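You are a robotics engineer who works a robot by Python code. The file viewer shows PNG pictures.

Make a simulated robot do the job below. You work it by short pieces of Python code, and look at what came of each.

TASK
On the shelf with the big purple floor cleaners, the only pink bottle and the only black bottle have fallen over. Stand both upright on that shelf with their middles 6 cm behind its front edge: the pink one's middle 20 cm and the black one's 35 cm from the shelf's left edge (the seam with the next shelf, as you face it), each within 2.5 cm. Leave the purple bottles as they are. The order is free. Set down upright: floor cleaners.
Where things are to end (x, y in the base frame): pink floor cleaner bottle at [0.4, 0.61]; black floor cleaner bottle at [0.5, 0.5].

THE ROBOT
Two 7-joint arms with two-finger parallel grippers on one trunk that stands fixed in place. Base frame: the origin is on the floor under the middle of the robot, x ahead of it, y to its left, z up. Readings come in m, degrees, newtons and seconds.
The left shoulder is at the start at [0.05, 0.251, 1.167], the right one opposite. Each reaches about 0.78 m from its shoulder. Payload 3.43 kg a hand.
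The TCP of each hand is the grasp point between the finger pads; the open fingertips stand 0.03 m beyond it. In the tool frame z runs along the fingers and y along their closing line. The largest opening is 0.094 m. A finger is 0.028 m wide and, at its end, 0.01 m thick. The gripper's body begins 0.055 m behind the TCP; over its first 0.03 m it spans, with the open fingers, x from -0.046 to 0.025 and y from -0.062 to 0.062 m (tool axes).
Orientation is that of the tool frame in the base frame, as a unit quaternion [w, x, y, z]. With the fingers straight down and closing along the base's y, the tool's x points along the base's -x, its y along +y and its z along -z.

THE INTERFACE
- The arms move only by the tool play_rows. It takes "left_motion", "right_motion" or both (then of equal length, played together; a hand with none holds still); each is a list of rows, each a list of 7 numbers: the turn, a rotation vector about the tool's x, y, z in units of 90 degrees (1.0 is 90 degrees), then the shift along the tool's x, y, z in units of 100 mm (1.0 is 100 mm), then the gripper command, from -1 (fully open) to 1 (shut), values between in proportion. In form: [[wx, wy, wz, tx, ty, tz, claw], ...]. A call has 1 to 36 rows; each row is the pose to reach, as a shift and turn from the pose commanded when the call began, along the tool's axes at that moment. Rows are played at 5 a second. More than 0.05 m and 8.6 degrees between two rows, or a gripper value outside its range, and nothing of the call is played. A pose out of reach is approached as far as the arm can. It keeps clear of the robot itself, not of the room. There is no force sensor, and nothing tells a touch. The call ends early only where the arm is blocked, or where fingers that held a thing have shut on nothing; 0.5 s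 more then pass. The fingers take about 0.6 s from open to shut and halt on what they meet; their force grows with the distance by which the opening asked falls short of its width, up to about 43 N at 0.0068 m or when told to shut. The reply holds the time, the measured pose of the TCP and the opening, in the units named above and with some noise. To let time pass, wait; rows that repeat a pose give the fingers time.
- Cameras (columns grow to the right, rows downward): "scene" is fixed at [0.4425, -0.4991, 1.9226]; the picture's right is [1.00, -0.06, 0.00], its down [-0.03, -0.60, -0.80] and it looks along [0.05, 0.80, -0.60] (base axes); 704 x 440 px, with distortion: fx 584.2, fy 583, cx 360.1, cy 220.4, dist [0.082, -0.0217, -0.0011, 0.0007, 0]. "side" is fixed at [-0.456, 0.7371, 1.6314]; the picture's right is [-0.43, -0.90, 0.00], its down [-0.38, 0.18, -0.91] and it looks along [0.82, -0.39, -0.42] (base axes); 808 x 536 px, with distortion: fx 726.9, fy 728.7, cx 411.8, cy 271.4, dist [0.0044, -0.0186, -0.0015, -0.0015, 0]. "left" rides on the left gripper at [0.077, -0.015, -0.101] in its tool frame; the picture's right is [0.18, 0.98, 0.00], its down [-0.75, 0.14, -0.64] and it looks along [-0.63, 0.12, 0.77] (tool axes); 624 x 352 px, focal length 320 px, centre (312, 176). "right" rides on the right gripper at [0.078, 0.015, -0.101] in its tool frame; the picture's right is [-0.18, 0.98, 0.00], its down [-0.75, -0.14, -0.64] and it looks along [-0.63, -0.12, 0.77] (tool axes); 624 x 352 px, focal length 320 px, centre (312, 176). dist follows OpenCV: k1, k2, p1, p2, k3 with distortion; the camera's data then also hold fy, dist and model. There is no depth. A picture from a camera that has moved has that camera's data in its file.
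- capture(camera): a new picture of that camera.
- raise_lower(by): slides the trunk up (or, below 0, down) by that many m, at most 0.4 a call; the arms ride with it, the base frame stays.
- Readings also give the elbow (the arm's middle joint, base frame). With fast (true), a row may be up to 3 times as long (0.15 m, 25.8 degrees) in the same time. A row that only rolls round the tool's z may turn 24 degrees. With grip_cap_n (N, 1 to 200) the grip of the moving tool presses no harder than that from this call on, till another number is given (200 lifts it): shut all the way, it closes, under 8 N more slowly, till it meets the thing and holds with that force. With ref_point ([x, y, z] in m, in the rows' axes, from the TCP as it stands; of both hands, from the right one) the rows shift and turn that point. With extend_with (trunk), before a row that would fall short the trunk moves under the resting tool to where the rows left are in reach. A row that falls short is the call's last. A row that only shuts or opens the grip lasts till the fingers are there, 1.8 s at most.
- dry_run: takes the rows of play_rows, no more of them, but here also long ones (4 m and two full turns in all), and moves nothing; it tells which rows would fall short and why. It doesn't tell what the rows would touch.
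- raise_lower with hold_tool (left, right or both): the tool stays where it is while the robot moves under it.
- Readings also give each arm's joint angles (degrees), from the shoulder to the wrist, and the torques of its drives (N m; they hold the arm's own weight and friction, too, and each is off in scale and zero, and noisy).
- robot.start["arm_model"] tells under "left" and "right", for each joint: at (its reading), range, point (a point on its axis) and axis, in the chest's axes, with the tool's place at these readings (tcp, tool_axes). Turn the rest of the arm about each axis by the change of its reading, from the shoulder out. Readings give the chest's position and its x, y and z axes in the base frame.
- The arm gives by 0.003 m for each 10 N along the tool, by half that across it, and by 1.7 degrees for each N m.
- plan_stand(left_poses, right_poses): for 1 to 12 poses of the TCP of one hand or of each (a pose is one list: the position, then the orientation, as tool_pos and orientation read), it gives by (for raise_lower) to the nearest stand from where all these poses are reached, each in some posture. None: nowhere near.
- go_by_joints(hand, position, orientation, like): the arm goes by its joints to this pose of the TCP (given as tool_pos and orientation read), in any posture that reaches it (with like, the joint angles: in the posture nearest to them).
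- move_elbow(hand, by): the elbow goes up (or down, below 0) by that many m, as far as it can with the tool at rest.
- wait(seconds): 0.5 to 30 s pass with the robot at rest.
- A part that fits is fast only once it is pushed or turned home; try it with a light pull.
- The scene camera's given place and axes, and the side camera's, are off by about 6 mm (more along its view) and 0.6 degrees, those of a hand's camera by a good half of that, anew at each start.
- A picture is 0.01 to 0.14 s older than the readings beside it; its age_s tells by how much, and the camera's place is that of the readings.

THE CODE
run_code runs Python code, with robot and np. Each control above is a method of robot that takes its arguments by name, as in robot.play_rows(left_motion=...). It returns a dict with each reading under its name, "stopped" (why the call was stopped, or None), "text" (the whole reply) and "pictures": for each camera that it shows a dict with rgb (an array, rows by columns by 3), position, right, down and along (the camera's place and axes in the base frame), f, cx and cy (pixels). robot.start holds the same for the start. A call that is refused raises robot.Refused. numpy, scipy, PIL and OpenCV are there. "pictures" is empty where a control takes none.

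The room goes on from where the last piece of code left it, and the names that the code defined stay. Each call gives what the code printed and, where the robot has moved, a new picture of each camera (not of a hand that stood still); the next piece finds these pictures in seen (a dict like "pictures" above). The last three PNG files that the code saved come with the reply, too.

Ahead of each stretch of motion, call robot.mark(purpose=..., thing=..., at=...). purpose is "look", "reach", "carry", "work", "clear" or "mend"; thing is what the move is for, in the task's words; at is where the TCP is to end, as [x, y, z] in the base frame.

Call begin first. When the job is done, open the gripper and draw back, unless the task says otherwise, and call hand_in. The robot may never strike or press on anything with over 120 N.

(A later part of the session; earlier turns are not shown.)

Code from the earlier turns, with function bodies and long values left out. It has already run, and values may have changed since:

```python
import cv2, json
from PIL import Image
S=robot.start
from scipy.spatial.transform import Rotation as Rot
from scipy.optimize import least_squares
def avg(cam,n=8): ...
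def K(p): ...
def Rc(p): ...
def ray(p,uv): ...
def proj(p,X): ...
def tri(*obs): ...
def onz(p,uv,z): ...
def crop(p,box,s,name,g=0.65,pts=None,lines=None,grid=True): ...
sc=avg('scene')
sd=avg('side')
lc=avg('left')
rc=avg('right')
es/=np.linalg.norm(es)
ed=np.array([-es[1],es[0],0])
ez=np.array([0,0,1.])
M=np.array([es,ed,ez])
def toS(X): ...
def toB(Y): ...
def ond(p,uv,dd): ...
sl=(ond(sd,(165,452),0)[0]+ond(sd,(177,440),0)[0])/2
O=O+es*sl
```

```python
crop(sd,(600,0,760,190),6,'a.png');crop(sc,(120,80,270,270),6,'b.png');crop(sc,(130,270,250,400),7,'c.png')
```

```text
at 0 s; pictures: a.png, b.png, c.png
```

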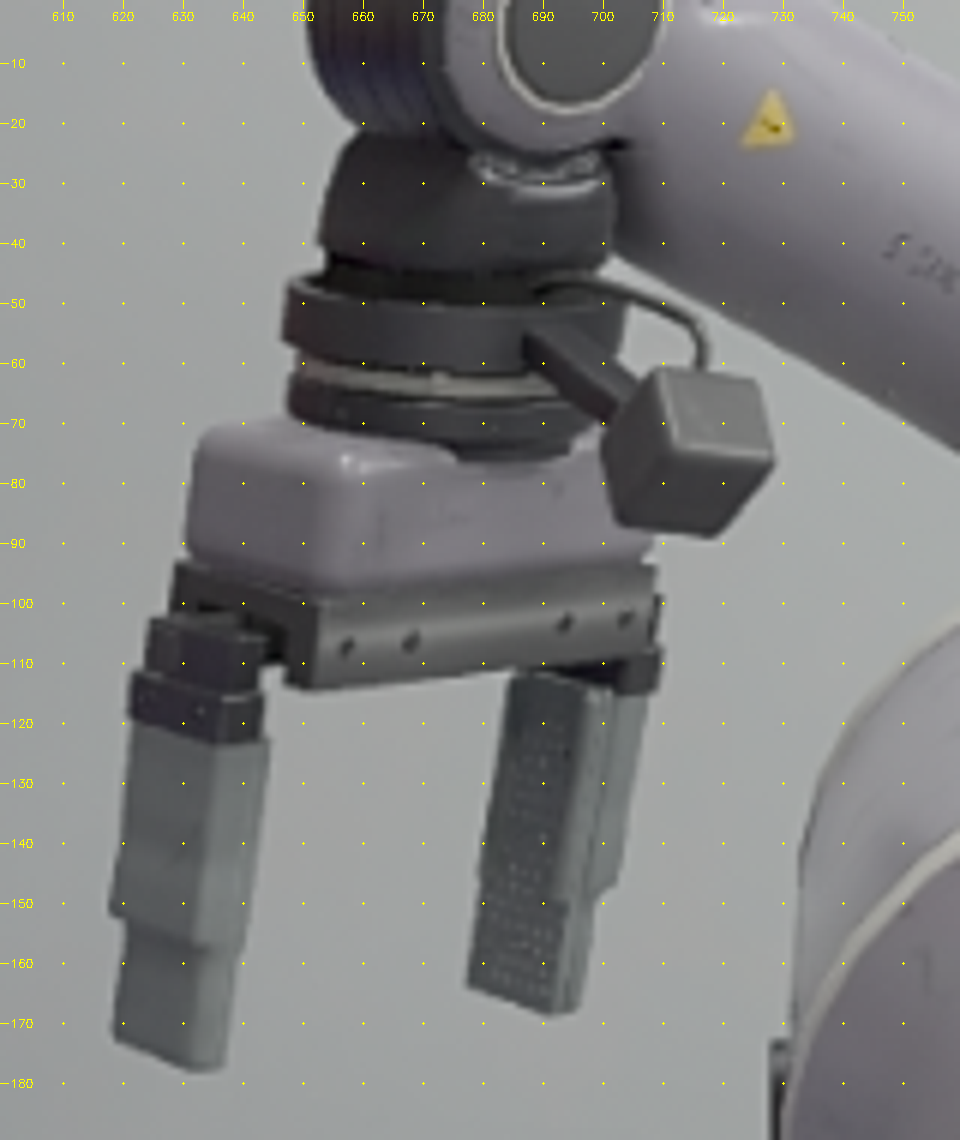

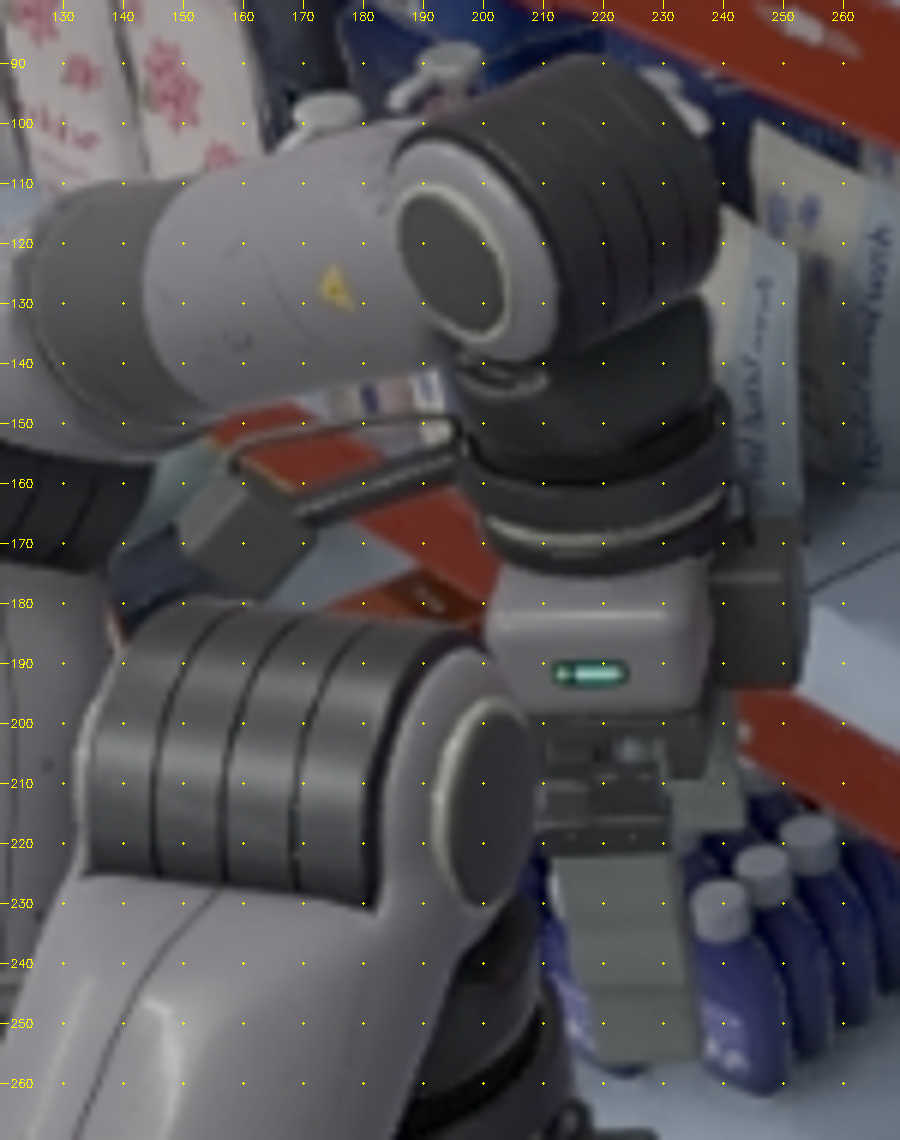

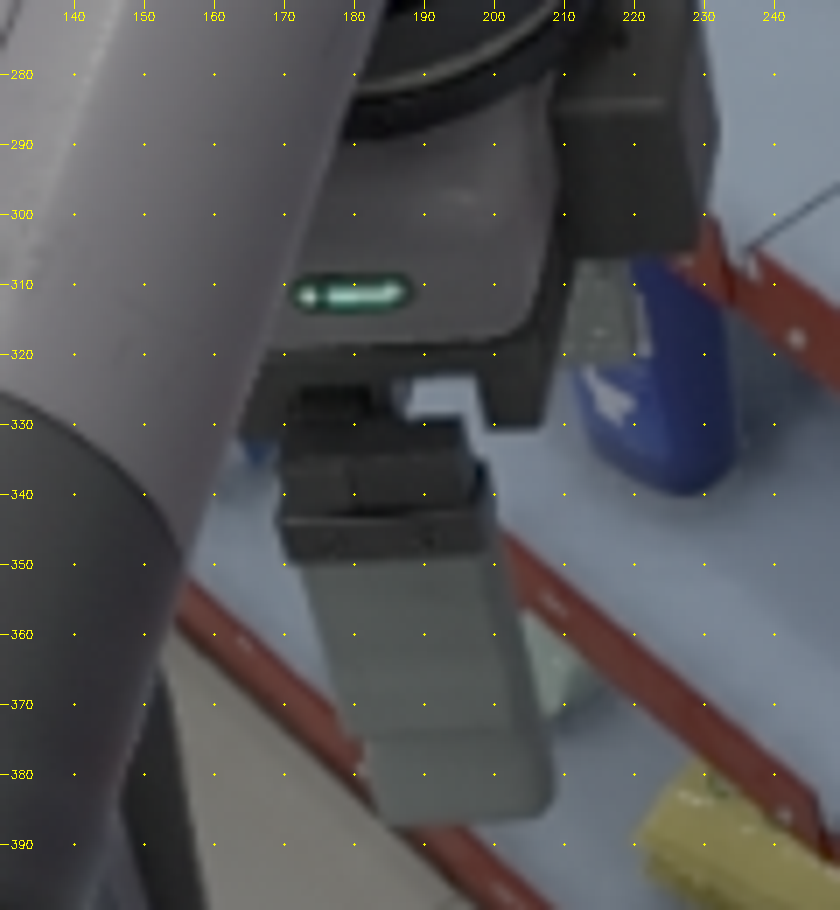

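```python
def Rq(q): return Rot.from_quat([q[1],q[2],q[3],q[0]]).as_matrix()
def qR(R): q=Rot.from_matrix(R).as_quat(); return [float(q[3]),float(q[0]),float(q[1]),float(q[2])]
def boxl(lo,hi,R=np.eye(3),t=np.zeros(3)):
    c=np.array([[x,y,z] for x in(lo[0],hi[0]) for y in(lo[1],hi[1]) for z in(lo[2],hi[2])])@R.T+t
    return [c[[0,1,3,2,0]],c[[4,5,7,6,4]],c[[0,4]],c[[1,5]],c[[2,6]],c[[3,7]]]
def handboxes(w,side='left'):
    h=w/2;B=[]
    for s in(1,-1):
        B.append(([-.014,min(s*h,s*(h+.010)),.006],[.014,max(s*h,s*(h+.010)),.03]))
        B.append(([-.014,min(s*h,s*(h+.015)),-.06],[.014,max(s*h,s*(h+.015)),.006]))
    B.append(([-.025,-.056,-.10],[.025,.056,-.055]))
    B.append(([-.046,-.025,-.10],[-.025,.025,-.068]))
    B.append(([-.036,-.036,-.16],[.036,.036,-.10]))
    yy=-.015 if side=='left' else .015
    B.append(([.063,yy-.018,-.13],[.105,yy+.018,-.088]))
    return B
def handl(pos,R,w,side='left'):
    L=[]
    for lo,hi in handboxes(w,side): L+=boxl(lo,hi,R,np.array(pos))
    return L
rs=[robot.capture(camera='left') for i in range(10)]
pl=np.mean([r['left_tool_pos'] for r in rs],0);pr=np.mean([r['right_tool_pos'] for r in rs],0)
print(pl,pr,np.std([r['left_tool_pos'] for r in rs],0),[r['left_orientation'] for r in rs[:3]])
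L=handl(pl,Rq(S['left_orientation']),.094)+handl(pr,Rq(S['right_orientation']),.094,'right')
crop(sd,(490,0,760,220),5,'a.png',lines=L);crop(sc,(90,130,270,400),5,'b.png',lines=L);crop(lc,(0,0,624,352),2,'c.png',lines=L)
```

```text
Traceback (most recent call last):
  File "code6", line 23, in <module>
    pl=np.mean([r['left_tool_pos'] for r in rs],0);pr=np.mean([r['right_tool_pos'] for r in rs],0)
                ~^^^^^^^^^^^^^^^^^
KeyError: 'left_tool_pos'
at 0 s; pictures: none, as the robot has not moved
```

```python
print(rs[0].keys(),rs[0]['text']); print(np.std([r['pictures']['left']['position'] for r in rs],0))
pl=np.array(S['left_tool_pos']);pr=np.array(S['right_tool_pos'])
L=handl(pl,Rq(S['left_orientation']),.094)+handl(pr,Rq(S['right_orientation']),.094,'right')
crop(sd,(490,0,760,220),5,'a.png',lines=L);crop(sc,(90,130,270,400),5,'b.png',lines=L);crop(lc,(0,0,624,352),2,'c.png',lines=L)
```

```text
dict_keys(['stopped', 'text', 'taken', 'pictures']) taken
[0. 0. 0.]
at 0 s; pictures: a.png, b.png, c.png
```

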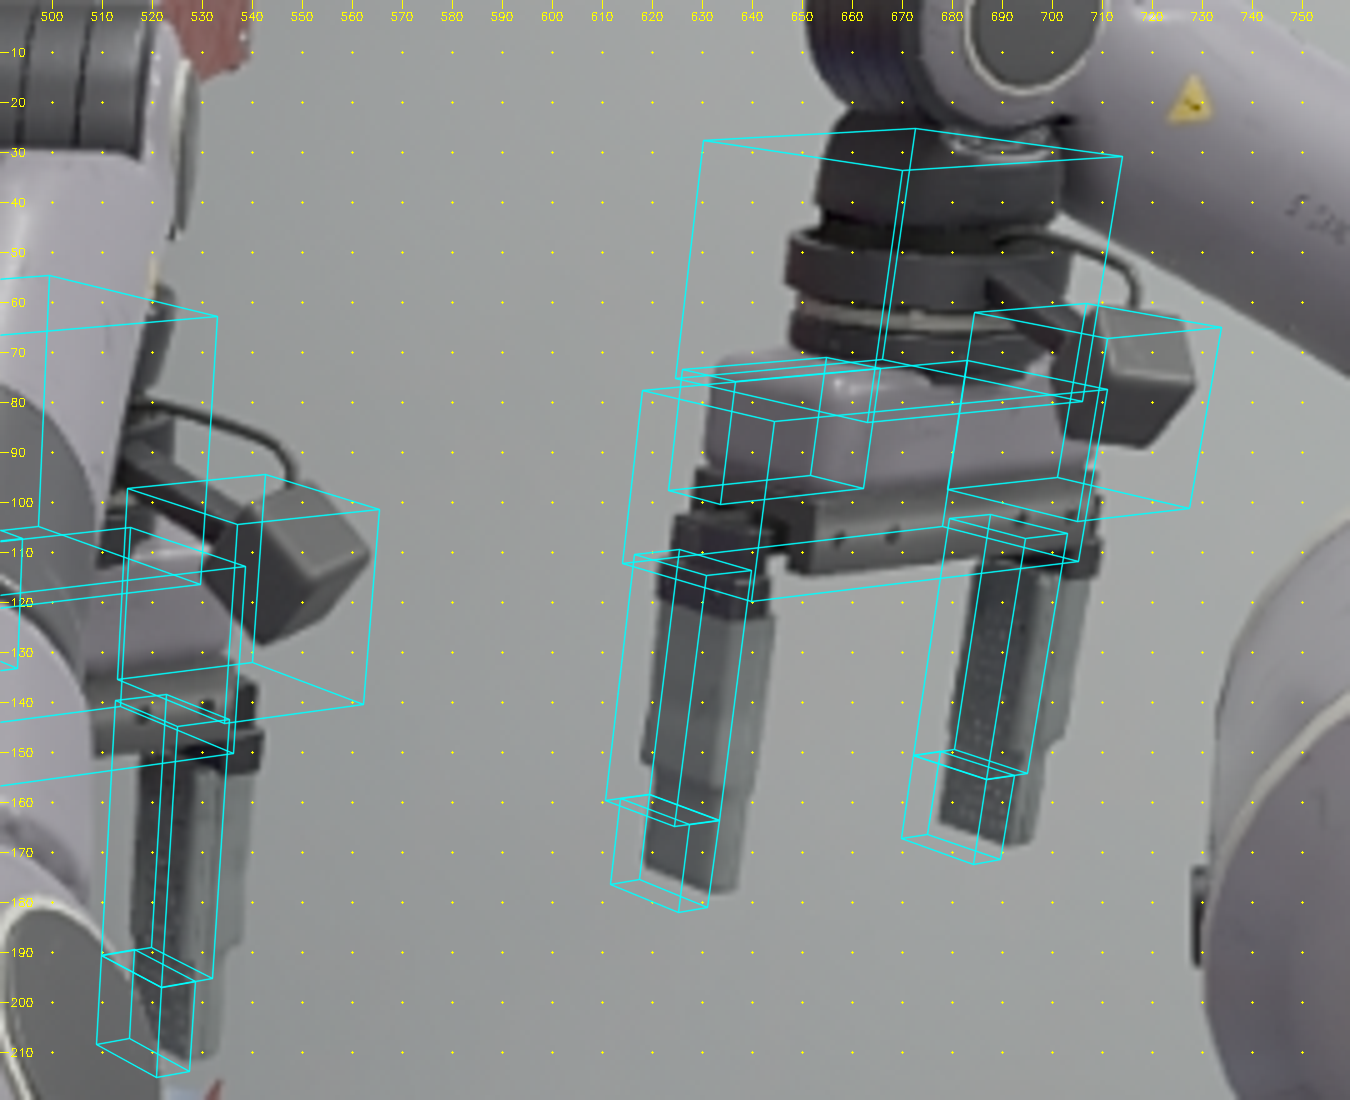

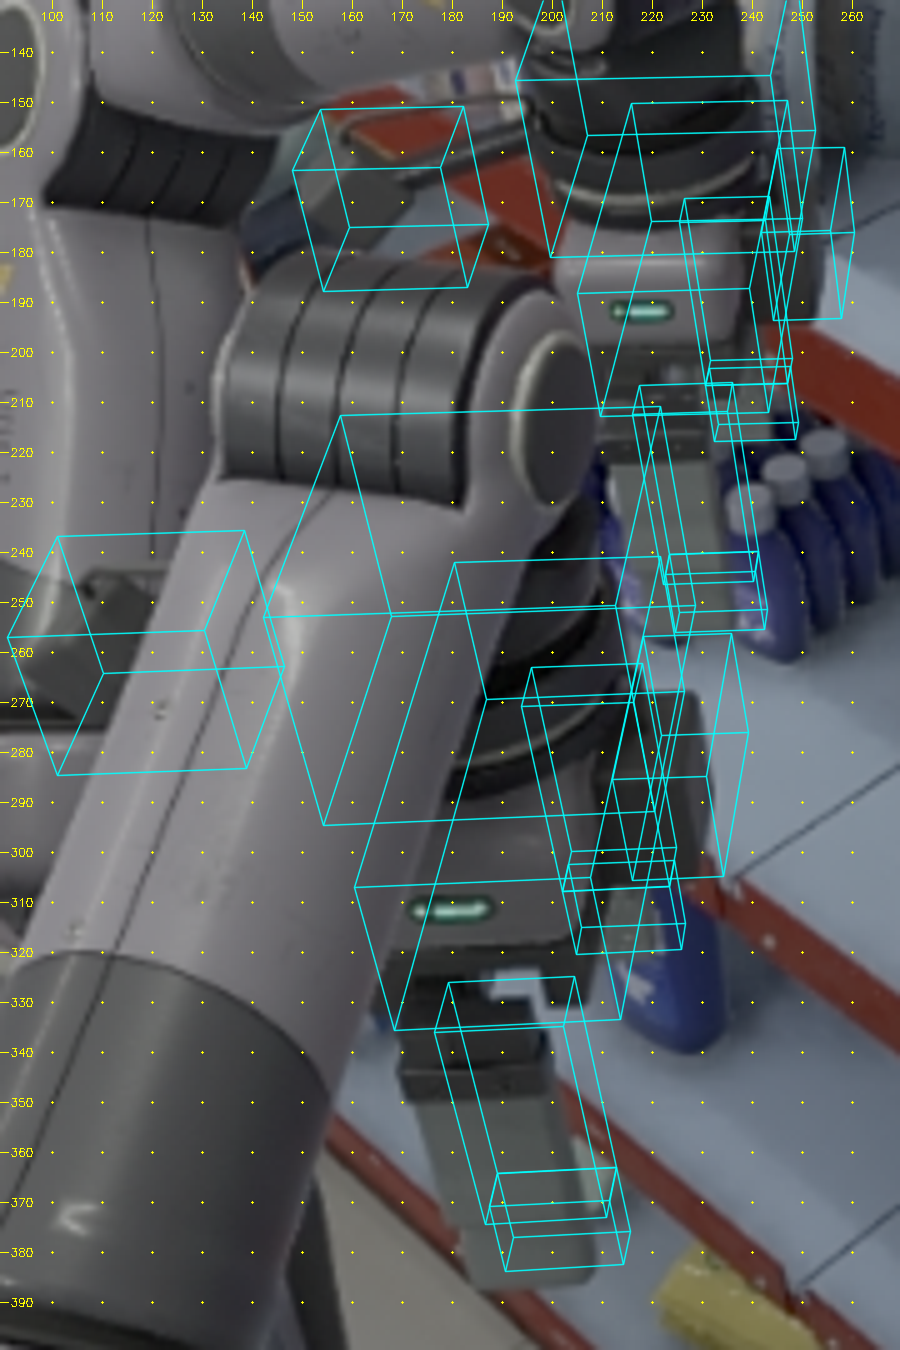

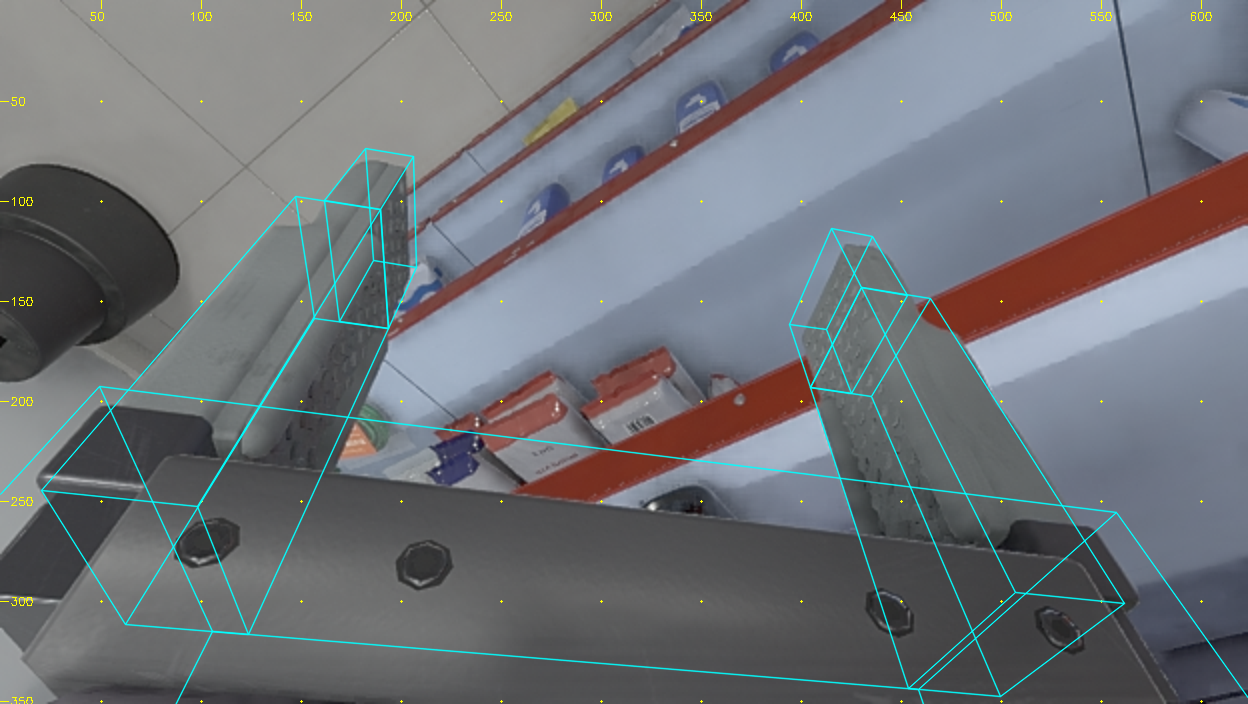

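```python
def cen(p,uv,r=4):
    u,v=int(round(uv[0])),int(round(uv[1])); a=p['rgb'][v-r:v+r+1,u-r:u+r+1,1].astype(float)
    from scipy import ndimage as ni
    bg=np.percentile(a,25); pk=a[r-1:r+2,r-1:r+2].max(); m=a>bg+.3*(pk-bg); lab,n=ni.label(m); m=lab==lab[r,r]
    yy,xx=np.nonzero(m); o=np.array([u-r+xx.mean(),v-r+yy.mean()])
    return o if np.linalg.norm(o-uv)<1.2 else np.array(uv)
cams0={'sc':sc,'sd':sd,'lc':lc,'rc':rc}
def adj(p,x):
    q=dict(p); R=Rc(p); q['position']=p['position']+R.T@x[3:]; R2=Rot.from_rotvec(x[:3]).as_matrix()@R
    q['right'],q['down'],q['along']=R2; return q
scr={'m':{'sc':(361,271.5),'sd':(339.5,304.5),'lc':(369.3,199)},
'l':{'sc':(243.5,201.5),'sd':(194,452.8)},
'r':{'sc':(556.5,389)},
'lowm':{'sc':(345.5,396.5),'sd':(376,494),'lc':(336.8,71.5),'rc':(492.5,32)},
'um':{'sc':(359,137.5),'sd':(350.3,89)},'ul':{'sc':(215,74),'sd':(171.3,167.3)},'ul2':{'sc':(194,65),'sd':(119,190)},'ur':{'sc':(599,241.5),'sd':(443,48)},
'up':{'sc':(204.5,61),'sd':(141.2,158.2)},'upr':{'sc':(648.5,249),'sd':(451,35.5)}}
for k in scr:
    for c in scr[k]: scr[k][c]=cen(cams0[c],scr[k][c],7 if (c=='sd' and k in('ul','ul2','up','l')) else 4)
for i,(a,b) in enumerate([((400.5,223.8),(327.5,209)),((443,232.8),(335.5,186.8)),((451,221),(309.8,187)),((408.5,212.3),(299.8,209.5))]): scr['p%d'%i]={'sc':np.array(a),'sd':np.array(b)}
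Rl=Rq(S['left_orientation']);Rr=Rq(S['right_orientation'])
tip=lambda p,R,s:p+R@np.array([0,s*.052,.03])
kn=[('sd',tip(pr,Rr,1),(6.2,-3.3)),('sd',tip(pr,Rr,-1),(7,-2.8)),('sd',tip(pl,Rl,-1),(5.8,-2.3)),('sc',tip(pl,Rl,-1),(-6.7,1)),('sc',tip(pl,Rl,1),(-5.7,1)),('sc',tip(pr,Rr,-1),(-6.7,4)),('sc',tip(pr,Rr,1),(-5.7,2.4))]
kn=[(c,X,proj(cams0[c],X)[0]+np.array(o)) for c,X,o in kn]
names=list(scr)
X0=[tri(*[(cams0[c],uv) for c,uv in scr[k].items()])[0] if len(scr[k])>1 else toB([.846,0,1.115]) for k in names]
cn=list(cams0)
def res(x):
    C={c:adj(cams0[c],x[6*i:6*i+6]) for i,c in enumerate(cn)}; th=x[24]; X=dict(zip(names,x[25:].reshape(-1,3)));r=[]
    for i,c in enumerate(cn):
        f=1 if i<2 else .55
        r+=list(x[6*i:6*i+3]/(f*np.radians(.4)))+list(x[6*i+3:6*i+6]/(f*np.array([.004,.004,.008])))
    for k in names:
        for c,uv in scr[k].items(): r+=list((proj(C[c],X[k])[0]-uv)/(.7 if k[0]=='p' else .4))
    for c,Y,uv in kn: r+=list((proj(C[c],Y)[0]-uv)/.9)
    n=np.array([np.cos(th),np.sin(th),0])
    for a,b in[('l','m'),('r','m'),('ul','um'),('ul2','um'),('ur','um'),('up','upr')]:
        r+=[(X[a]-X[b])@n/.0007,(X[a]-X[b])[2]/.0007]
    return np.array(r)
sol=least_squares(res,np.r_[np.zeros(24),np.radians(45),np.ravel(X0)])
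print(sol.cost,len(sol.fun),np.abs(sol.fun).max());x=sol.x
for i,c in enumerate(cn): print(c,np.degrees(x[6*i:6*i+3]),x[6*i+3:6*i+6])
print(np.degrees(x[24]))
cx_={c:x[6*i:6*i+6] for i,c in enumerate(cn)}
SC,SD,LC,RC=[adj(cams0[c],cx_[c]) for c in cn]
XX=dict(zip(names,x[25:].reshape(-1,3)))
th=x[24];ed=np.array([np.cos(th),np.sin(th),0]);es=np.array([ed[1],-ed[0],0]);M=np.array([es,ed,ez])
O=XX['m']*[1,1,0]+ed*.001
O=O+es*(ond(SD,(164.5,453),0)[0]+ond(SD,(177.5,439.5),0)[0])/2
print(O)
for k in names: print(k,toS(XX[k]))
print('targets',toS([.4,.61,0]),toS([.5,.5,0]))
print('lip top',ond(SD,(177.5,439.5),0),ond(SC,(570,380.5),0),'bottom',ond(SD,(183,475),0))
print('surface',[ond(SD,(168,455.7),d_) for d_ in(.002,.004,.006)],ond(SC,(576,390),.004))
print('upper rail',ond(SD,(158,189),toS(XX['um'])[1]+.002),ond(SD,(150,133),toS(XX['um'])[1]+.002))
for z in(1.13,1.135,1.14): print(z,toS(onz(SD,(134,447),z)),toS(onz(SD,(168,455.7),z)),toS(onz(SC,(256,177.8),z)),toS(onz(SC,(335,136.5),z)))
```

```text
7.953117833257615 110 1.1852202289996825
sc [-0.057 -0.407  0.199] [ 0.0003 -0.0017  0.0073]
sd [ 0.1293  0.237  -0.0881] [-0.0034  0.0005  0.0029]
lc [0.0721 0.0531 0.001 ] [-0.0007 -0.0009  0.0052]
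rc [-0.0999  0.0237  0.067 ] [-0.0003 -0.0008 -0.0007]
44.84025929537187
[0.2174 0.7064 0.    ]
m [ 0.4107 -0.001   1.1105]
l [ 0.0318 -0.001   1.1104]
r [ 0.8445 -0.0011  1.1104]
lowm [ 0.4099 -0.0531  0.7504]
um [ 0.425  -0.0265  1.44  ]
ul [ 0.0321 -0.0263  1.4401]
ul2 [-0.037  -0.0266  1.4398]
ur [ 0.8439 -0.0264  1.4401]
up [-0.0007 -0.0234  1.4563]
upr [ 0.9005 -0.0233  1.4561]
p0 [0.4725 0.0424 1.2416]
p1 [0.5545 0.0666 1.2495]
p2 [0.5434 0.109  1.248 ]
p3 [0.4595 0.0843 1.2401]
targets [0.1971 0.0615 0.    ] [0.3456 0.0548 0.    ]
lip top [0.0111 0.     1.1432] [0.8591 0.     1.1443] bottom [0.0103 0.     1.096 ]
surface [array([-0.0047,  0.002 ,  1.1331]), array([-0.0025,  0.004 ,  1.1309]), array([-0.0004,  0.006 ,  1.1287])] [0.8712 0.004  1.1271]
upper rail [ 0.0126 -0.0245  1.4246] [ 0.0136 -0.0245  1.475 ]
1.13 [-0.0019  0.0485  1.13  ] [-0.0016  0.0048  1.13  ] [-0.0026  0.0696  1.13  ] [-0.0053  0.3579  1.13  ]
1.135 [-0.0069  0.0435  1.135 ] [-0.0065  0.0003  1.135 ] [0.0038 0.0648 1.135 ] [0.0011 0.3513 1.135 ]
1.14 [-0.0118  0.0385  1.14  ] [-0.0115 -0.0043  1.14  ] [0.0102 0.0601 1.14  ] [0.0076 0.3447 1.14  ]
at 0 s; pictures: none, as the robot has not moved
```

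```python
ZS=1.131
sil={
'pink':[(SC,[(389.5,233),(391,225),(396,217),(401,212.5),(405,211.3),(420,213.8),(435,217),(450,220),(465,222.3),(476,223.5),(480,225.5),(486,232),(490,237),(488,254),(482,257),(473,261),(468,262),(460,260),(450,256.3),(435,254),(420,251.3),(405,248),(397,245.5),(391.5,241),(495,238.5),(502,239.3),(505,242),(504.3,250),(502,257),(498,258),(492,256.3)]),
(SD,[(292,226),(293,218),(297,208),(301,199),(306,190),(306.3,183),(309,177.5),(315,174.8),(328,174),(341,174.3),(347,177),(350.7,183),(351.7,192),(350.5,199),(345.5,206),(343.5,214),(342,223),(339,233),(335,240),(329,242.7),(315,243.5),(303,243),(297,240.5),(293.3,234),(333,169.5)]),
(RC,[(600,258),(610,246),(620,238),(585,324),(600,324),(615,321.5)])],
'black':[(SC,[(392,257),(393,251),(396,246.5),(393.5,264),(398,270.5),(405,274.5),(412,276.3),(419,275.3),(430,268.5),(440,261),(451,219),(454,215.7),(458,214.5),(462,216.5),(465,221)]),
(SD,[(258,229),(265,225.5),(273,222.5),(282,222.7),(291,224),(341,231.5),(346,235),(349.3,241),(350,249),(348.5,257),(344,264.5),(338,269.5),(332,271),(320,270),(300,266.5),(280,263),(270,261.5),(261,260)]),
(RC,[(580,214),(584,204),(595,196),(608,191),(620,189.5),(583,225),(592,236),(605,244)]),(LC,[(324,249),(332,244.5),(343,242.5)])],
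'lying':[(SC,[(431.5,280),(433,270),(437,266.5),(433,288),(438,296),(450,304),(462,309.5),(468,310.5),(475,307),(490,295),(505,282.5),(518,271),(522,263),(524.3,252),(522.5,245),(506,232.5),(497,230),(489,231),(510,232),(513,229.7),(518,228.6),(524,231.5),(527.7,238),(526.5,244)]),
(SD,[(280,198),(290,194),(300,191.7),(355,198.5),(368,200.5),(378,202.5),(383,208),(385,218),(384.5,230),(381,237),(374,243.5),(366,248.7),(358,249.7),(351,248.7),(258,210),(260,202),(265,198),(272,198.7),(260,217),(266,219.5),(272,220.3)])],
'stand':[(SD,[(187.5,180),(190,205),(194,235),(198,265),(200,278),(205,283),(215,286),(228,287.3),(238,284),(250,277),(258,270),(260,263),(258,235),(255,205),(252,175),(248,164),(240,157.5),(233,154.7)]),(SC,[(393.5,213),(394,195),(395.5,170),(441,185),(440,200),(438.5,216)])]}
# params: s,d,z base centre; yaw,pitch,roll; a,b,n; Lbody,Lsh,Lcap,rcap; waist, waist pos, base round
def frame(p):
    R=Rot.from_euler('ZYX',[p[3],-p[4],p[5]]).as_matrix(); return np.array(p[:3]),R  # x along axis, y width, z thickness
def prof(p,t):
    a,b,n,Lb,Ls,Lc,rc_,wa,wp,br,sp=p[6:17]
    u=np.clip((t-Lb)/Ls,0,1); k=1-u**sp
    w=1-wa*np.exp(-((t-wp)/.025)**2)
    rr=br-np.sqrt(np.clip(br**2-np.clip(br-t,0,br)**2,0,None))
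    A=rc_+(a*w-rc_)*k-rr;B=rc_+(b*(1-(1-w)*.5)-rc_)*k-rr;N=2+(n-2)*k
    return A,B,N
def mesh(p,nt=60,na=48):
    L=p[9]+p[10]+p[11]; t=np.r_[np.linspace(0,p[15],6)[:-1],np.linspace(p[15],p[9],nt//3)[:-1],np.linspace(p[9],p[9]+p[10],nt//5),np.linspace(p[9]+p[10],L,4)[1:]];A,B,N=prof(p,t);an=np.linspace(0,2*np.pi,na,endpoint=False)
    c,s=np.cos(an)[None],np.sin(an)[None];r=(np.abs(c)**N[:,None]+np.abs(s)**N[:,None])**(-1/N[:,None])
    Q=np.stack([t[:,None]+0*c,A[:,None]*r*c,B[:,None]*r*s],-1);o,R=frame(p);return Q@R.T+o
def silres(p,obs):
    m=mesh(p,45,40);r=[]
    for cam,uv in obs:
        q=proj(cam,toB(m.reshape(-1,3))).reshape(m.shape[0],-1,2);mu=np.mean(uv,0);q=(q-mu).astype(np.float32)
        H=[cv2.convexHull(q[i:i+2].reshape(-1,2)) for i in range(len(q)-1)]
        r+=[max(cv2.pointPolygonTest(h,(float(u-mu[0]),float(v-mu[1])),True) for h in H) for u,v in uv]
    return np.array(r)
init={'pink':[.445,.057,1.213,.28,.09,0,.038,.026,3.5,.14,.035,.02,.016,.08,.1,.01,1.3],
'black':[.48,.03,1.158,1.57,0,0,.036,.027,3.5,.14,.035,.02,.016,0,.1,.01,1.5],
'lying':[.61,.03,1.163,1.55,0,0,.047,.033,4,.17,.035,.025,.018,0,.1,.01,2],
'stand':[.39,.16,ZS,1.57,np.pi/2,0,.047,.033,4,.17,.035,.025,.018,0,.1,.01,2]}
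sg=np.array([.05,.05,.05,.3,.1,.1,.01,.01,.7,.02,.01,.005,.003,.05,.02,.003,.4])
fit={}
def dofit(k,p0=None):
    i0=np.array(init[k]);s=sg.copy()
    if k!='pink': s[[4,5]]=.004;s[13]=.005
    if k=='stand': s[2]=.0005;i0[6:]=fit['lying'][6:];s[6:]*=.15
    def f(y):
        p=i0+y*s;r=[silres(p,sil[k])/.6,y]
        if k in('black','lying'): r.append([(p[2]-p[7]-ZS)/.001])
        return np.concatenate(r)
    y0=np.zeros(17)+.01 if p0 is None else (p0-i0)/s
    def J(y):
        f0=f(y);return np.array([(f(y+np.eye(17)[j]*.004)-f0)/.004 for j in range(17)]).T
    so=least_squares(f,y0,jac=J,loss='soft_l1',max_nfev=40);fit[k]=i0+so.x*s;print(k,round(so.cost,1),fit[k],'len',fit[k][9:12].sum())
for k in init: dofit(k)
def wire(p):
    m=toB(mesh(p));return [np.r_[m[i],m[i][:1]] for i in(0,5,12,18,24,30,35,len(m)-1)]+[m[:,j] for j in range(0,48,6)]
W=sum([wire(fit[k]) for k in fit],[])
crop(SC,(370,160,540,320),7,'a.png',lines=W);crop(SD,(180,130,405,300),6,'b.png',lines=W)
```

```text
pink 28.0 [ 0.4497  0.056   1.2131  0.2992  0.0854 -0.0435  0.0368  0.0276  3.6659  0.1635  0.0255  0.0247  0.0161  0.1071  0.1056  0.0103  0.7457] len 0.21363567768541997
black 20.2 [ 0.4946  0.0301  1.1601  1.5546  0.0002  0.0002  0.0343  0.0298  3.0447  0.1364  0.0276  0.028   0.0162 -0.0002  0.0999  0.01    1.3488] len 0.19196812575162928
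lying 13.5 [ 0.609   0.0201  1.1651  1.5068  0.0031 -0.0005  0.0478  0.0352  4.1231  0.1623  0.0433  0.0272  0.0198 -0.0003  0.1     0.0121  1.9449] len 0.23281432021377105
stand 4.7 [ 0.4054  0.1875  1.131   1.4913  1.5732 -0.      0.0475  0.035   4.1192  0.1615  0.0424  0.0272  0.0198 -0.0003  0.1     0.0121  1.9574] len 0.2311445451030297
at 0 s; pictures: a.png, b.png
```

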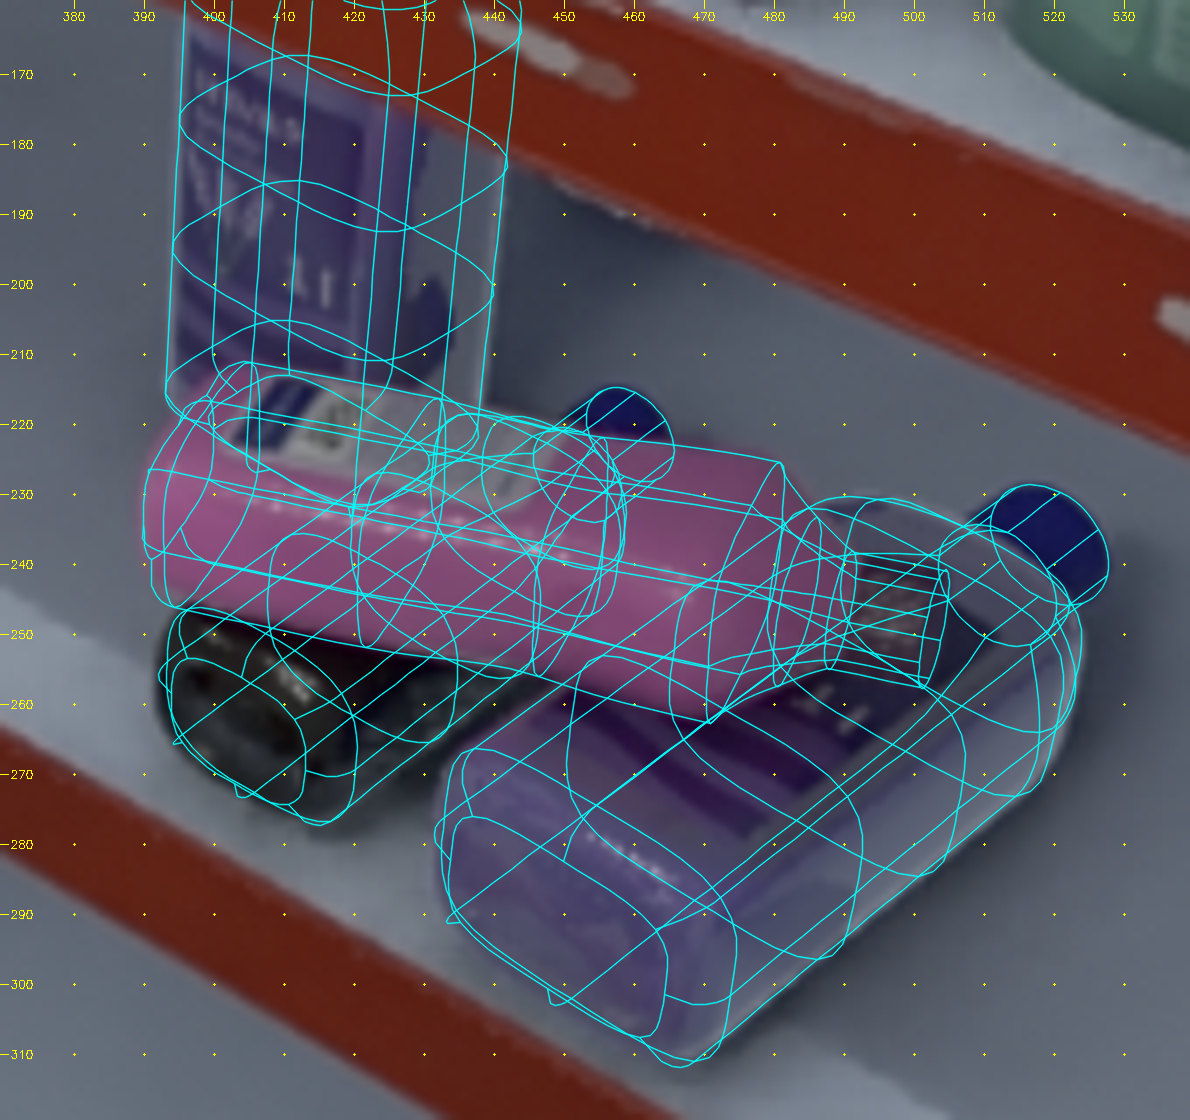

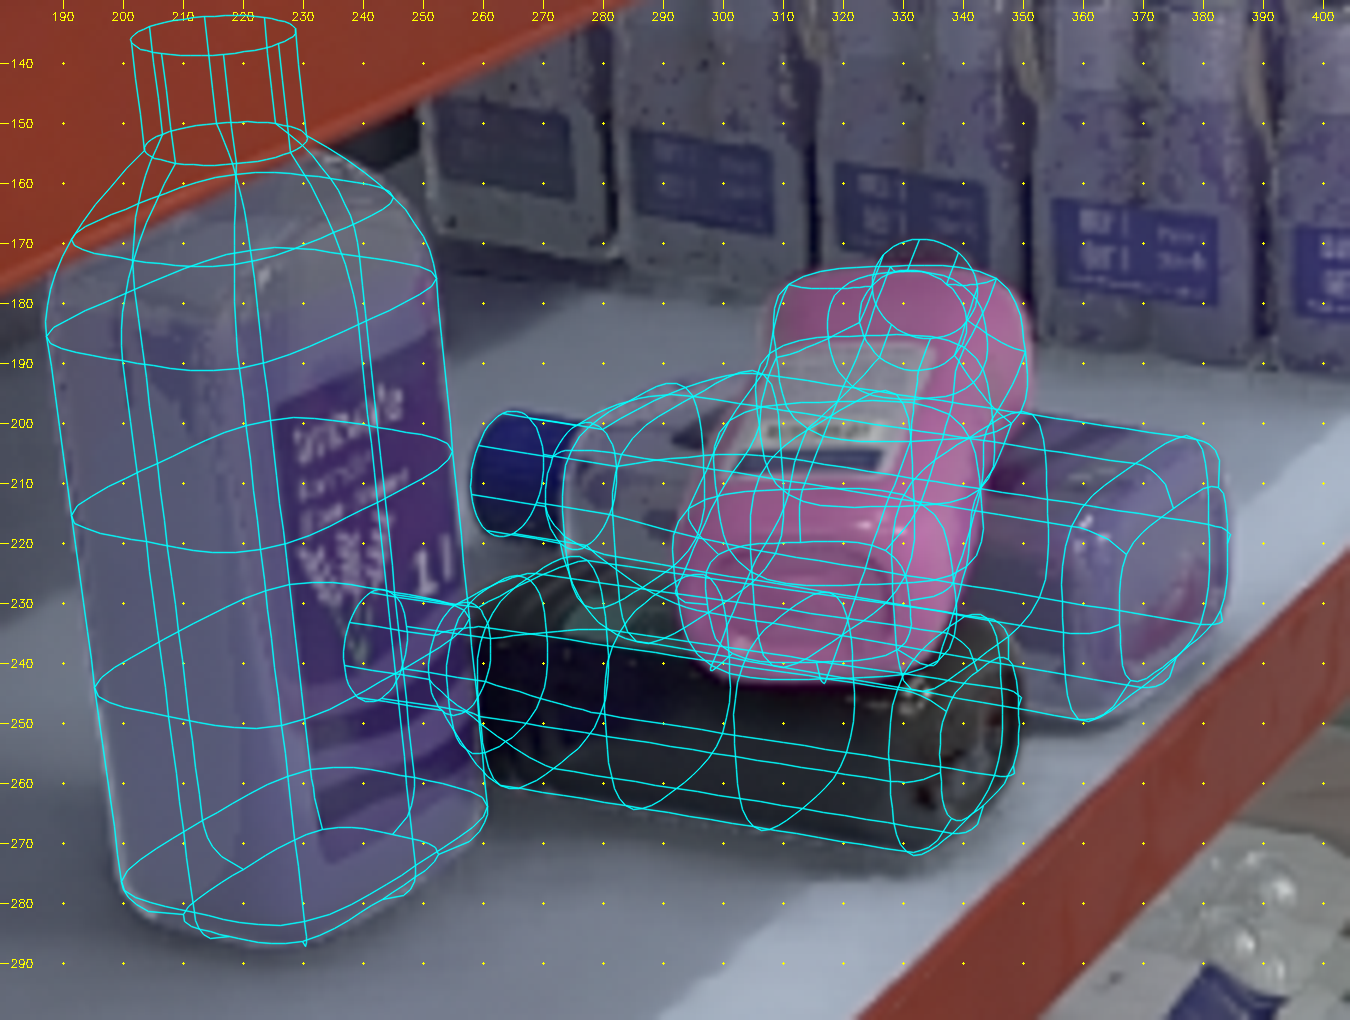

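```python
AM=S['arm_model']['left'];q0=np.array(AM['at']);lim=np.array(AM['range']);PT=np.array(AM['point']);AX=np.array(AM['axis']);AX/=np.linalg.norm(AX,axis=1)[:,None]
def fk(q,cz):
    R=np.eye(3);t=np.array([0,0,cz]);pts=[];axs=[]
    for i in range(7):
        pts.append(R@PT[i]+t);axs.append(R@AX[i])
        Ri=Rot.from_rotvec(AX[i]*np.radians(q[i]-q0[i])).as_matrix();t=t+R@(PT[i]-Ri@PT[i]);R=R@Ri
    return R@np.array(AM['tcp'])+t,R@np.array(AM['tool_axes']).T,np.array(pts),np.array(axs)
def ik(pos,R,qi,cz,w=2e-5):
    def f(q):
        p,Rr_,_,_=fk(q,cz);return np.r_[p-pos,.2*Rot.from_matrix(Rr_@R.T).as_rotvec(),w*(q-qi)]
    s=least_squares(f,np.clip(qi,lim[:,0]+.01,lim[:,1]-.01),bounds=(lim[:,0],lim[:,1]));return s.x,np.linalg.norm(s.fun[:6])
def nrm(v): v=np.array(v,float);return v/np.linalg.norm(v)
def PB(p,R): return toB(p),M.T@R
def pinkgrasp(sg_=.5455,dg=.075,yaw=88):
    o,Rb=frame(fit['pink']);y=-Rb[:,2];z=np.array([np.cos(np.radians(yaw)),np.sin(np.radians(yaw)),0]);z[2]=-(z@y)/y[2];z=nrm(z);R=np.c_[np.cross(y,z),y,z]
    p=np.array([sg_,dg,0]);p[2]=o[2]-((p-o)[:2]@y[:2])/y[2];return p,R
def placed(k,p,R,tgt,yaw):
    o,Rb=frame(fit[k]);pr_=Rb.T@(p-o);Rr_=Rb.T@R
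    Ru=Rot.from_euler('y',-90,degrees=True).as_matrix();z=(Ru@Rr_)[:,2];Ru=Rot.from_euler('z',np.radians(yaw)-np.arctan2(z[1],z[0])).as_matrix()@Ru
    return np.array([tgt[0],tgt[1],ZS])+Ru@pr_,Ru@Rr_
def blackgrasp(phi=28,tc=.105,c=.012):
    o,Rb=frame(fit['black']);f=np.radians(phi);z=Rb[:,0]*np.sin(f)-ez*np.cos(f);x=Rb[:,0]*np.cos(f)+ez*np.sin(f);z=nrm(z);x=nrm(x-z*(x@z))
    return o+Rb[:,0]*tc-z*c,np.c_[x,np.cross(z,x),z]
G1=pinkgrasp();P1=placed('pink',*G1,(.197,.06),90);G2=blackgrasp();P2=placed('black',*G2,(.347,.055),85)
poses=[list(toB(p))+qR(M.T@R) for p,R in(G1,P1,G2,P2)]
for g in (G1,P1,G2,P2): print(g[0],g[1][:,2],g[1][:,0])
print(robot.plan_stand(left_poses=[[float(v) for v in p] for p in poses])['text'])
rng=np.random.default_rng(0)
for nm,g in zip('G1 P1 G2 P2'.split(),(G1,P1,G2,P2)):
    print(nm);out=[]
    for i in range(25):
        q,e=ik(*PB(*g),rng.uniform(lim[:,0],lim[:,1]),1.214,1e-6)
        if e<1e-3: out.append(np.r_[q.round(0),toS(fk(q,1.214)[2][3]).round(2)])
    for o in sorted(out,key=lambda a:a[-1]): print(o)
def row(p0,R0,p,R,c): return [float(v) for v in np.r_[Rot.from_matrix(R0.T@R).as_rotvec()/(np.pi/2),R0.T@(p-p0)*10,c]]
pre=(G1[0]-G1[1][:,2]*.11,G1[1])
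r=robot.dry_run(left_motion=[row(pl,Rl,*PB(*pre),-1)]);print(r)
```

```text
[0.5455 0.075  1.2219] [ 0.0349  0.9993 -0.0132] [ 0.9949 -0.0335  0.0947]
[0.197  0.05   1.2285] [0.     0.9455 0.3256] [ 0.     -0.3256  0.9455]
[0.4962 0.1294 1.1708] [ 0.0076  0.4695 -0.8829] [0.0143 0.8828 0.4695]
[0.3461 0.0444 1.2304] [0.077  0.8797 0.4693] [-0.0409 -0.4675  0.883 ]
by: None
G1
[ 51.     6.    -9.    83.   132.    64.   -44.     0.36  -0.25   1.04]
[ 56.   -23.    28.    83.   109.    38.   -63.     0.45  -0.35   1.07]
[ 57.    21.   -29.    83.   -34.   -75.   150.     0.31  -0.2    1.07]
[ 56.   -23.    28.    83.   -71.   -38.   117.     0.45  -0.35   1.07]
[ 56.   -23.    28.    83.   -71.   -38.   117.     0.45  -0.35   1.07]
[ 56.   -23.    28.    83.   109.    38.   -63.     0.45  -0.35   1.07]
[ 56.   -23.    28.    83.   -71.   -38.   117.     0.45  -0.35   1.07]
[ 58.    23.   -32.    83.   148.    77.   -28.     0.3   -0.19   1.08]
[ 68.    33.   -52.    83.   -19.   -83.   164.     0.27  -0.16   1.13]
[ 71.    35.   -58.    83.   164.    84.   -13.     0.27  -0.16   1.14]
[ 70.    35.   -57.    83.   -17.   -84.   167.     0.27  -0.16   1.14]
[ 76.    37.   -66.    83.   -12.   -85.   172.     0.26  -0.15   1.16]
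[  96.     39.    -97.     83.      5.    -86.   -172.      0.25   -0.15    1.24]
[  96.     39.    -97.     83.      5.    -86.   -172.      0.25   -0.15    1.24]
[  96.     39.    -97.     83.      5.    -86.   -172.      0.25   -0.15    1.24]
[ 108.     37.   -116.     83.   -164.     84.     18.      0.26   -0.15    1.28]
P1
[ 18.    13.    46.   123.     6.   -36.   172.     0.22  -0.31   0.94]
[  29.      3.     53.    123.   -162.     39.    -33.      0.29   -0.31    0.96]
[  28.      3.     52.    123.   -163.     39.    -31.      0.29   -0.31    0.96]
[ 30.     2.    53.   123.    18.   -39.   146.     0.3   -0.31   0.96]
[  29.      3.     52.    123.   -163.     39.    -32.      0.29   -0.31    0.96]
[ -0.    31.    38.   123.   164.    38.    35.     0.1   -0.31   0.97]
[ 49.    -9.    67.   123.    29.   -49.   115.     0.39  -0.3    1.03]
[ 54.   -10.    71.   123.    30.   -51.   110.     0.4   -0.29   1.04]
[ 156.    126.   -142.    123.    150.     50.     75.     -0.01   -0.3     1.06]
[ 70.   -14.    84.   123.    31.   -60.    92.     0.44  -0.28   1.12]
[  71.    -14.     85.    123.   -149.     60.    -89.      0.44   -0.28    1.12]
[ 109.    108.   -115.    123.    -31.    -64.    -78.     -0.05   -0.28    1.18]
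[  99.    107.   -107.    123.    149.     66.    106.     -0.05   -0.28    1.2 ]
[ 83.   106.   -95.   123.   -30.   -68.   -70.    -0.05  -0.28   1.22]
[ 70.   106.   -84.   123.   151.    70.   113.    -0.04  -0.27   1.24]
[ 62.   106.   -77.   123.   151.    71.   115.    -0.04  -0.27   1.25]
[ 12.   117.   -43.   123.   -23.   -81.   -45.     0.    -0.26   1.34]
[170.    47.   144.   123.   -14.   -87.   -25.     0.08  -0.25   1.4 ]
G2
[  88.     19.    -17.     32.      5.    -94.   -149.      0.34   -0.17    1.22]
[ 87.    11.    11.    32.   156.    93.    23.     0.37  -0.19   1.22]
[ 87.    13.     3.    32.   164.    94.    26.     0.36  -0.19   1.22]
[  87.     13.      4.     32.    -17.    -94.   -155.      0.36   -0.19    1.22]
[ 89.     5.    32.    32.   135.    89.    18.     0.39  -0.2    1.23]
[  96.     28.    -66.     32.   -130.     88.     43.      0.31   -0.16    1.25]
[ 101.     29.    -82.     32.     64.    -85.   -135.      0.3    -0.16    1.27]
[99.   -2.   77.   32.   90.   78.   14.    0.4  -0.22  1.27]
[103.    -2.    89.    32.    78.    74.    14.     0.4   -0.23   1.28]
[ 110.     28.   -116.     32.    -87.     77.     47.      0.3    -0.17    1.3 ]
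[ 113.     26.   -130.     32.    -75.     73.     46.      0.31   -0.18    1.31]
[110.    -0.   117.    32.    49.    67.    18.     0.39  -0.23   1.31]
[ 116.     22.   -147.     32.    -58.     69.     44.      0.31   -0.18    1.32]
P2
[ 26.    -3.    30.   115.   164.    16.    -4.     0.31  -0.34   0.95]
[ 17.    17.    16.   115.   131.    29.    45.     0.21  -0.3    0.95]
[ 26.    -3.    30.   115.   164.    16.    -4.     0.31  -0.34   0.95]
[  33.    -13.     39.    115.   -161.     17.    -49.      0.36   -0.36    0.98]
[  39.    -19.     46.    115.   -143.     21.    -73.      0.4    -0.37    1.  ]
[ 13.    45.    -1.   115.   128.    53.    74.     0.1   -0.24   1.01]
[  43.    -23.     52.    115.   -136.     25.    -84.      0.42   -0.37    1.02]
[  13.     50.     -5.    115.    -52.    -57.   -102.      0.09   -0.23    1.03]
[ 16.    59.   -12.   115.   -49.   -64.   -96.     0.07  -0.22   1.07]
[ 59.    78.   -70.   115.   -40.   -81.   -77.     0.05  -0.19   1.18]
[ 70.    79.   -82.   115.   -39.   -83.   -76.     0.05  -0.18   1.19]
[ 82.    79.   -96.   115.   -37.   -84.   -74.     0.06  -0.18   1.2 ]
[ 84.    79.   -98.   115.   -37.   -84.   -73.     0.06  -0.18   1.2 ]
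[  94.     78.   -109.    115.    -36.    -86.    -72.      0.06   -0.18    1.21]
[  86.     78.   -100.    115.    -37.    -85.    -73.      0.06   -0.18    1.21]
[ 101.     77.   -117.    115.    -35.    -87.    -70.      0.06   -0.18    1.22]
[ 125.     72.   -146.    115.    -30.    -91.    -63.      0.07   -0.18    1.26]
[126.    -7.   147.   115.    33.   -89.    18.     0.4   -0.28   1.37]
[126.    -7.   147.   115.    33.   -89.    18.     0.4   -0.28   1.37]
[ -40.    147.     -7.    115.      1.   -102.    -23.      0.21   -0.2     1.39]
{'stopped': None, 'text': 'every row is in reach', 'every row is in reach': '', 'pictures': {}}
at 0 s; pictures: scene, side
```

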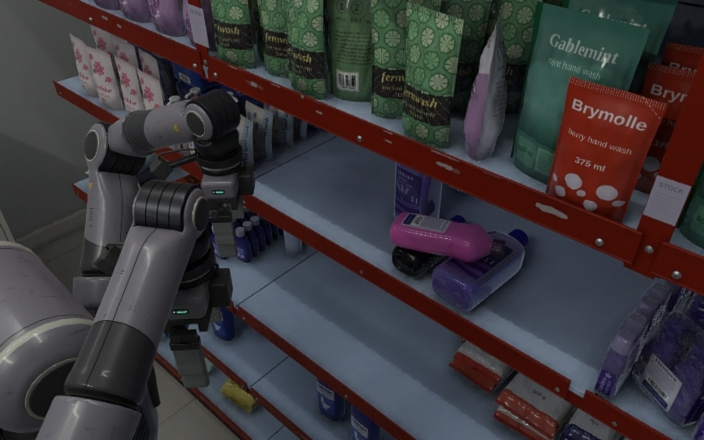

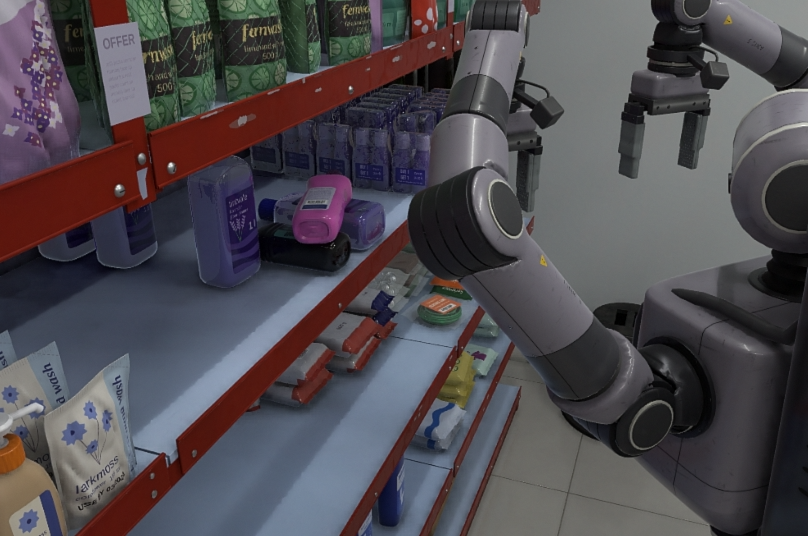

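```python
def pose7(g): return [float(v) for v in list(toB(g[0]))+qR(M.T@g[1])]
for nm,g in zip('G1 P1 G2 P2'.split(),(G1,P1,G2,P2)): print(nm,robot.plan_stand(left_poses=[pose7(g)])['text'])
for phi in(20,25,30,35,40,45):
    print(phi,[(tc,robot.plan_stand(left_poses=[pose7(blackgrasp(phi,tc,.008))])['text']) for tc in(.06,.07,.08,.09,.10,.11,.12)])
def interp(a,b,n):
    rv=Rot.from_matrix(a[1].T@b[1]).as_rotvec()
    return [(a[0]+(b[0]-a[0])*t,a[1]@Rot.from_rotvec(rv*t).as_matrix()) for t in np.linspace(0,1,n+1)[1:]]
st=(toS(pl),M@Rl)
def sim(path,q,cz,ev=3):
    for i,g in enumerate(path):
        q,e=ik(*PB(*g),q,cz); 
        if i%ev==0 or i==len(path)-1: f=fk(q,cz);print(i,q.round(0),round(e,4),'el',toS(f[2][3]).round(2),'wr',toS(f[2][5]).round(2))
    return q
print(np.degrees(Rot.from_matrix(st[1].T@pre[1]).magnitude()))
q=sim(interp(st,pre,24)+interp(pre,G1,3)+interp(G1,P1,12),q0,1.1664)
print(robot.dry_run(left_motion=[row(pl,Rl,*PB(*g),-1) for g in (pre,G1,pre,P1)])['text'])
```

```text
G1 by: 0.0
P1 by: 0.0
G2 by: None
P2 by: 0.0
20 [(0.06, 'by: None'), (0.07, 'by: None'), (0.08, 'by: None'), (0.09, 'by: None'), (0.1, 'by: None'), (0.11, 'by: None'), (0.12, 'by: None')]
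25 [(0.06, 'by: None'), (0.07, 'by: None'), (0.08, 'by: None'), (0.09, 'by: None'), (0.1, 'by: None'), (0.11, 'by: None'), (0.12, 'by: None')]
30 [(0.06, 'by: 0.0'), (0.07, 'by: 0.0'), (0.08, 'by: None'), (0.09, 'by: None'), (0.1, 'by: None'), (0.11, 'by: None'), (0.12, 'by: None')]
35 [(0.06, 'by: 0.0'), (0.07, 'by: 0.0'), (0.08, 'by: 0.0'), (0.09, 'by: 0.0'), (0.1, 'by: None'), (0.11, 'by: None'), (0.12, 'by: None')]
40 [(0.06, 'by: 0.0'), (0.07, 'by: 0.0'), (0.08, 'by: 0.0'), (0.09, 'by: 0.0'), (0.1, 'by: 0.0'), (0.11, 'by: 0.0'), (0.12, 'by: None')]
45 [(0.06, 'by: 0.0'), (0.07, 'by: 0.0'), (0.08, 'by: 0.0'), (0.09, 'by: 0.0'), (0.1, 'by: 0.0'), (0.11, 'by: 0.0'), (0.12, 'by: 0.0')]
150.7141068578948
0 [  -2.  137.   45.   93.  -35.  110. -138.] 0.0 el [ 0.08 -0.29  1.39] wr [ 0.33 -0.24  1.53]
3 [   1.  133.   42.   99.  -41.   95. -126.] 0.0 el [ 0.06 -0.28  1.38] wr [ 0.32 -0.24  1.5 ]
6 [   4.  130.   38.  107.  -51.   80. -111.] 0.0 el [ 0.05 -0.28  1.37] wr [ 0.32 -0.24  1.47]
9 [  6. 130.  32. 115. -65.  64. -90.] 0.0 el [ 0.05 -0.28  1.37] wr [ 0.32 -0.25  1.43]
12 [  4. 134.  26. 122. -86.  52. -60.] 0.0 el [ 0.06 -0.29  1.38] wr [ 0.35 -0.25  1.38]
15 [  -6.  139.   27.  125. -113.   53.  -21.] 0.0 el [ 0.1  -0.28  1.4 ] wr [ 0.38 -0.26  1.34]
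18 [ -19.  146.   31.  122. -130.   67.    8.] 0.0 el [ 0.16 -0.26  1.4 ] wr [ 0.43 -0.25  1.29]
21 [ -41.  147.   45.  112. -141.   88.   20.] 0.0 el [ 0.22 -0.21  1.35] wr [ 0.49 -0.24  1.25]
24 [ -59.  146.   59.   96. -154.   95.   20.] 0.0 el [ 0.25 -0.17  1.29] wr [ 0.54 -0.19  1.23]
27 [ -62.  139.   58.   89. -161.   82.   24.] 0.0 el [ 0.23 -0.16  1.27] wr [ 0.51 -0.12  1.22]
30 [ -39.  133.   28.  107. -164.   79.   60.] 0.0 el [ 0.16 -0.19  1.32] wr [ 0.41 -0.12  1.2 ]
33 [ -21.  147.   -6.  117. -164.   75.  107.] 0.0103 el [ 0.16 -0.25  1.39] wr [ 0.34 -0.13  1.2 ]
36 [ -13.  147.  -18.  122. -164.   78.  133.] 0.0366 el [ 0.14 -0.27  1.4 ] wr [ 0.29 -0.13  1.2 ]
38 [ -10.  147.  -25.  123. -164.   81.  151.] 0.0513 el [ 0.13 -0.28  1.4 ] wr [ 0.25 -0.13  1.19]
left hand would fall short: row 4 (row 4: joint 2, 7 at its end (1 is at the shoulder); short by 0.115 m and 95.0 degrees; another posture of the arm reaches the last pose; with extend_with the robot looks for a place from which the rows are in reach)
at 0 s; pictures: scene, side
```

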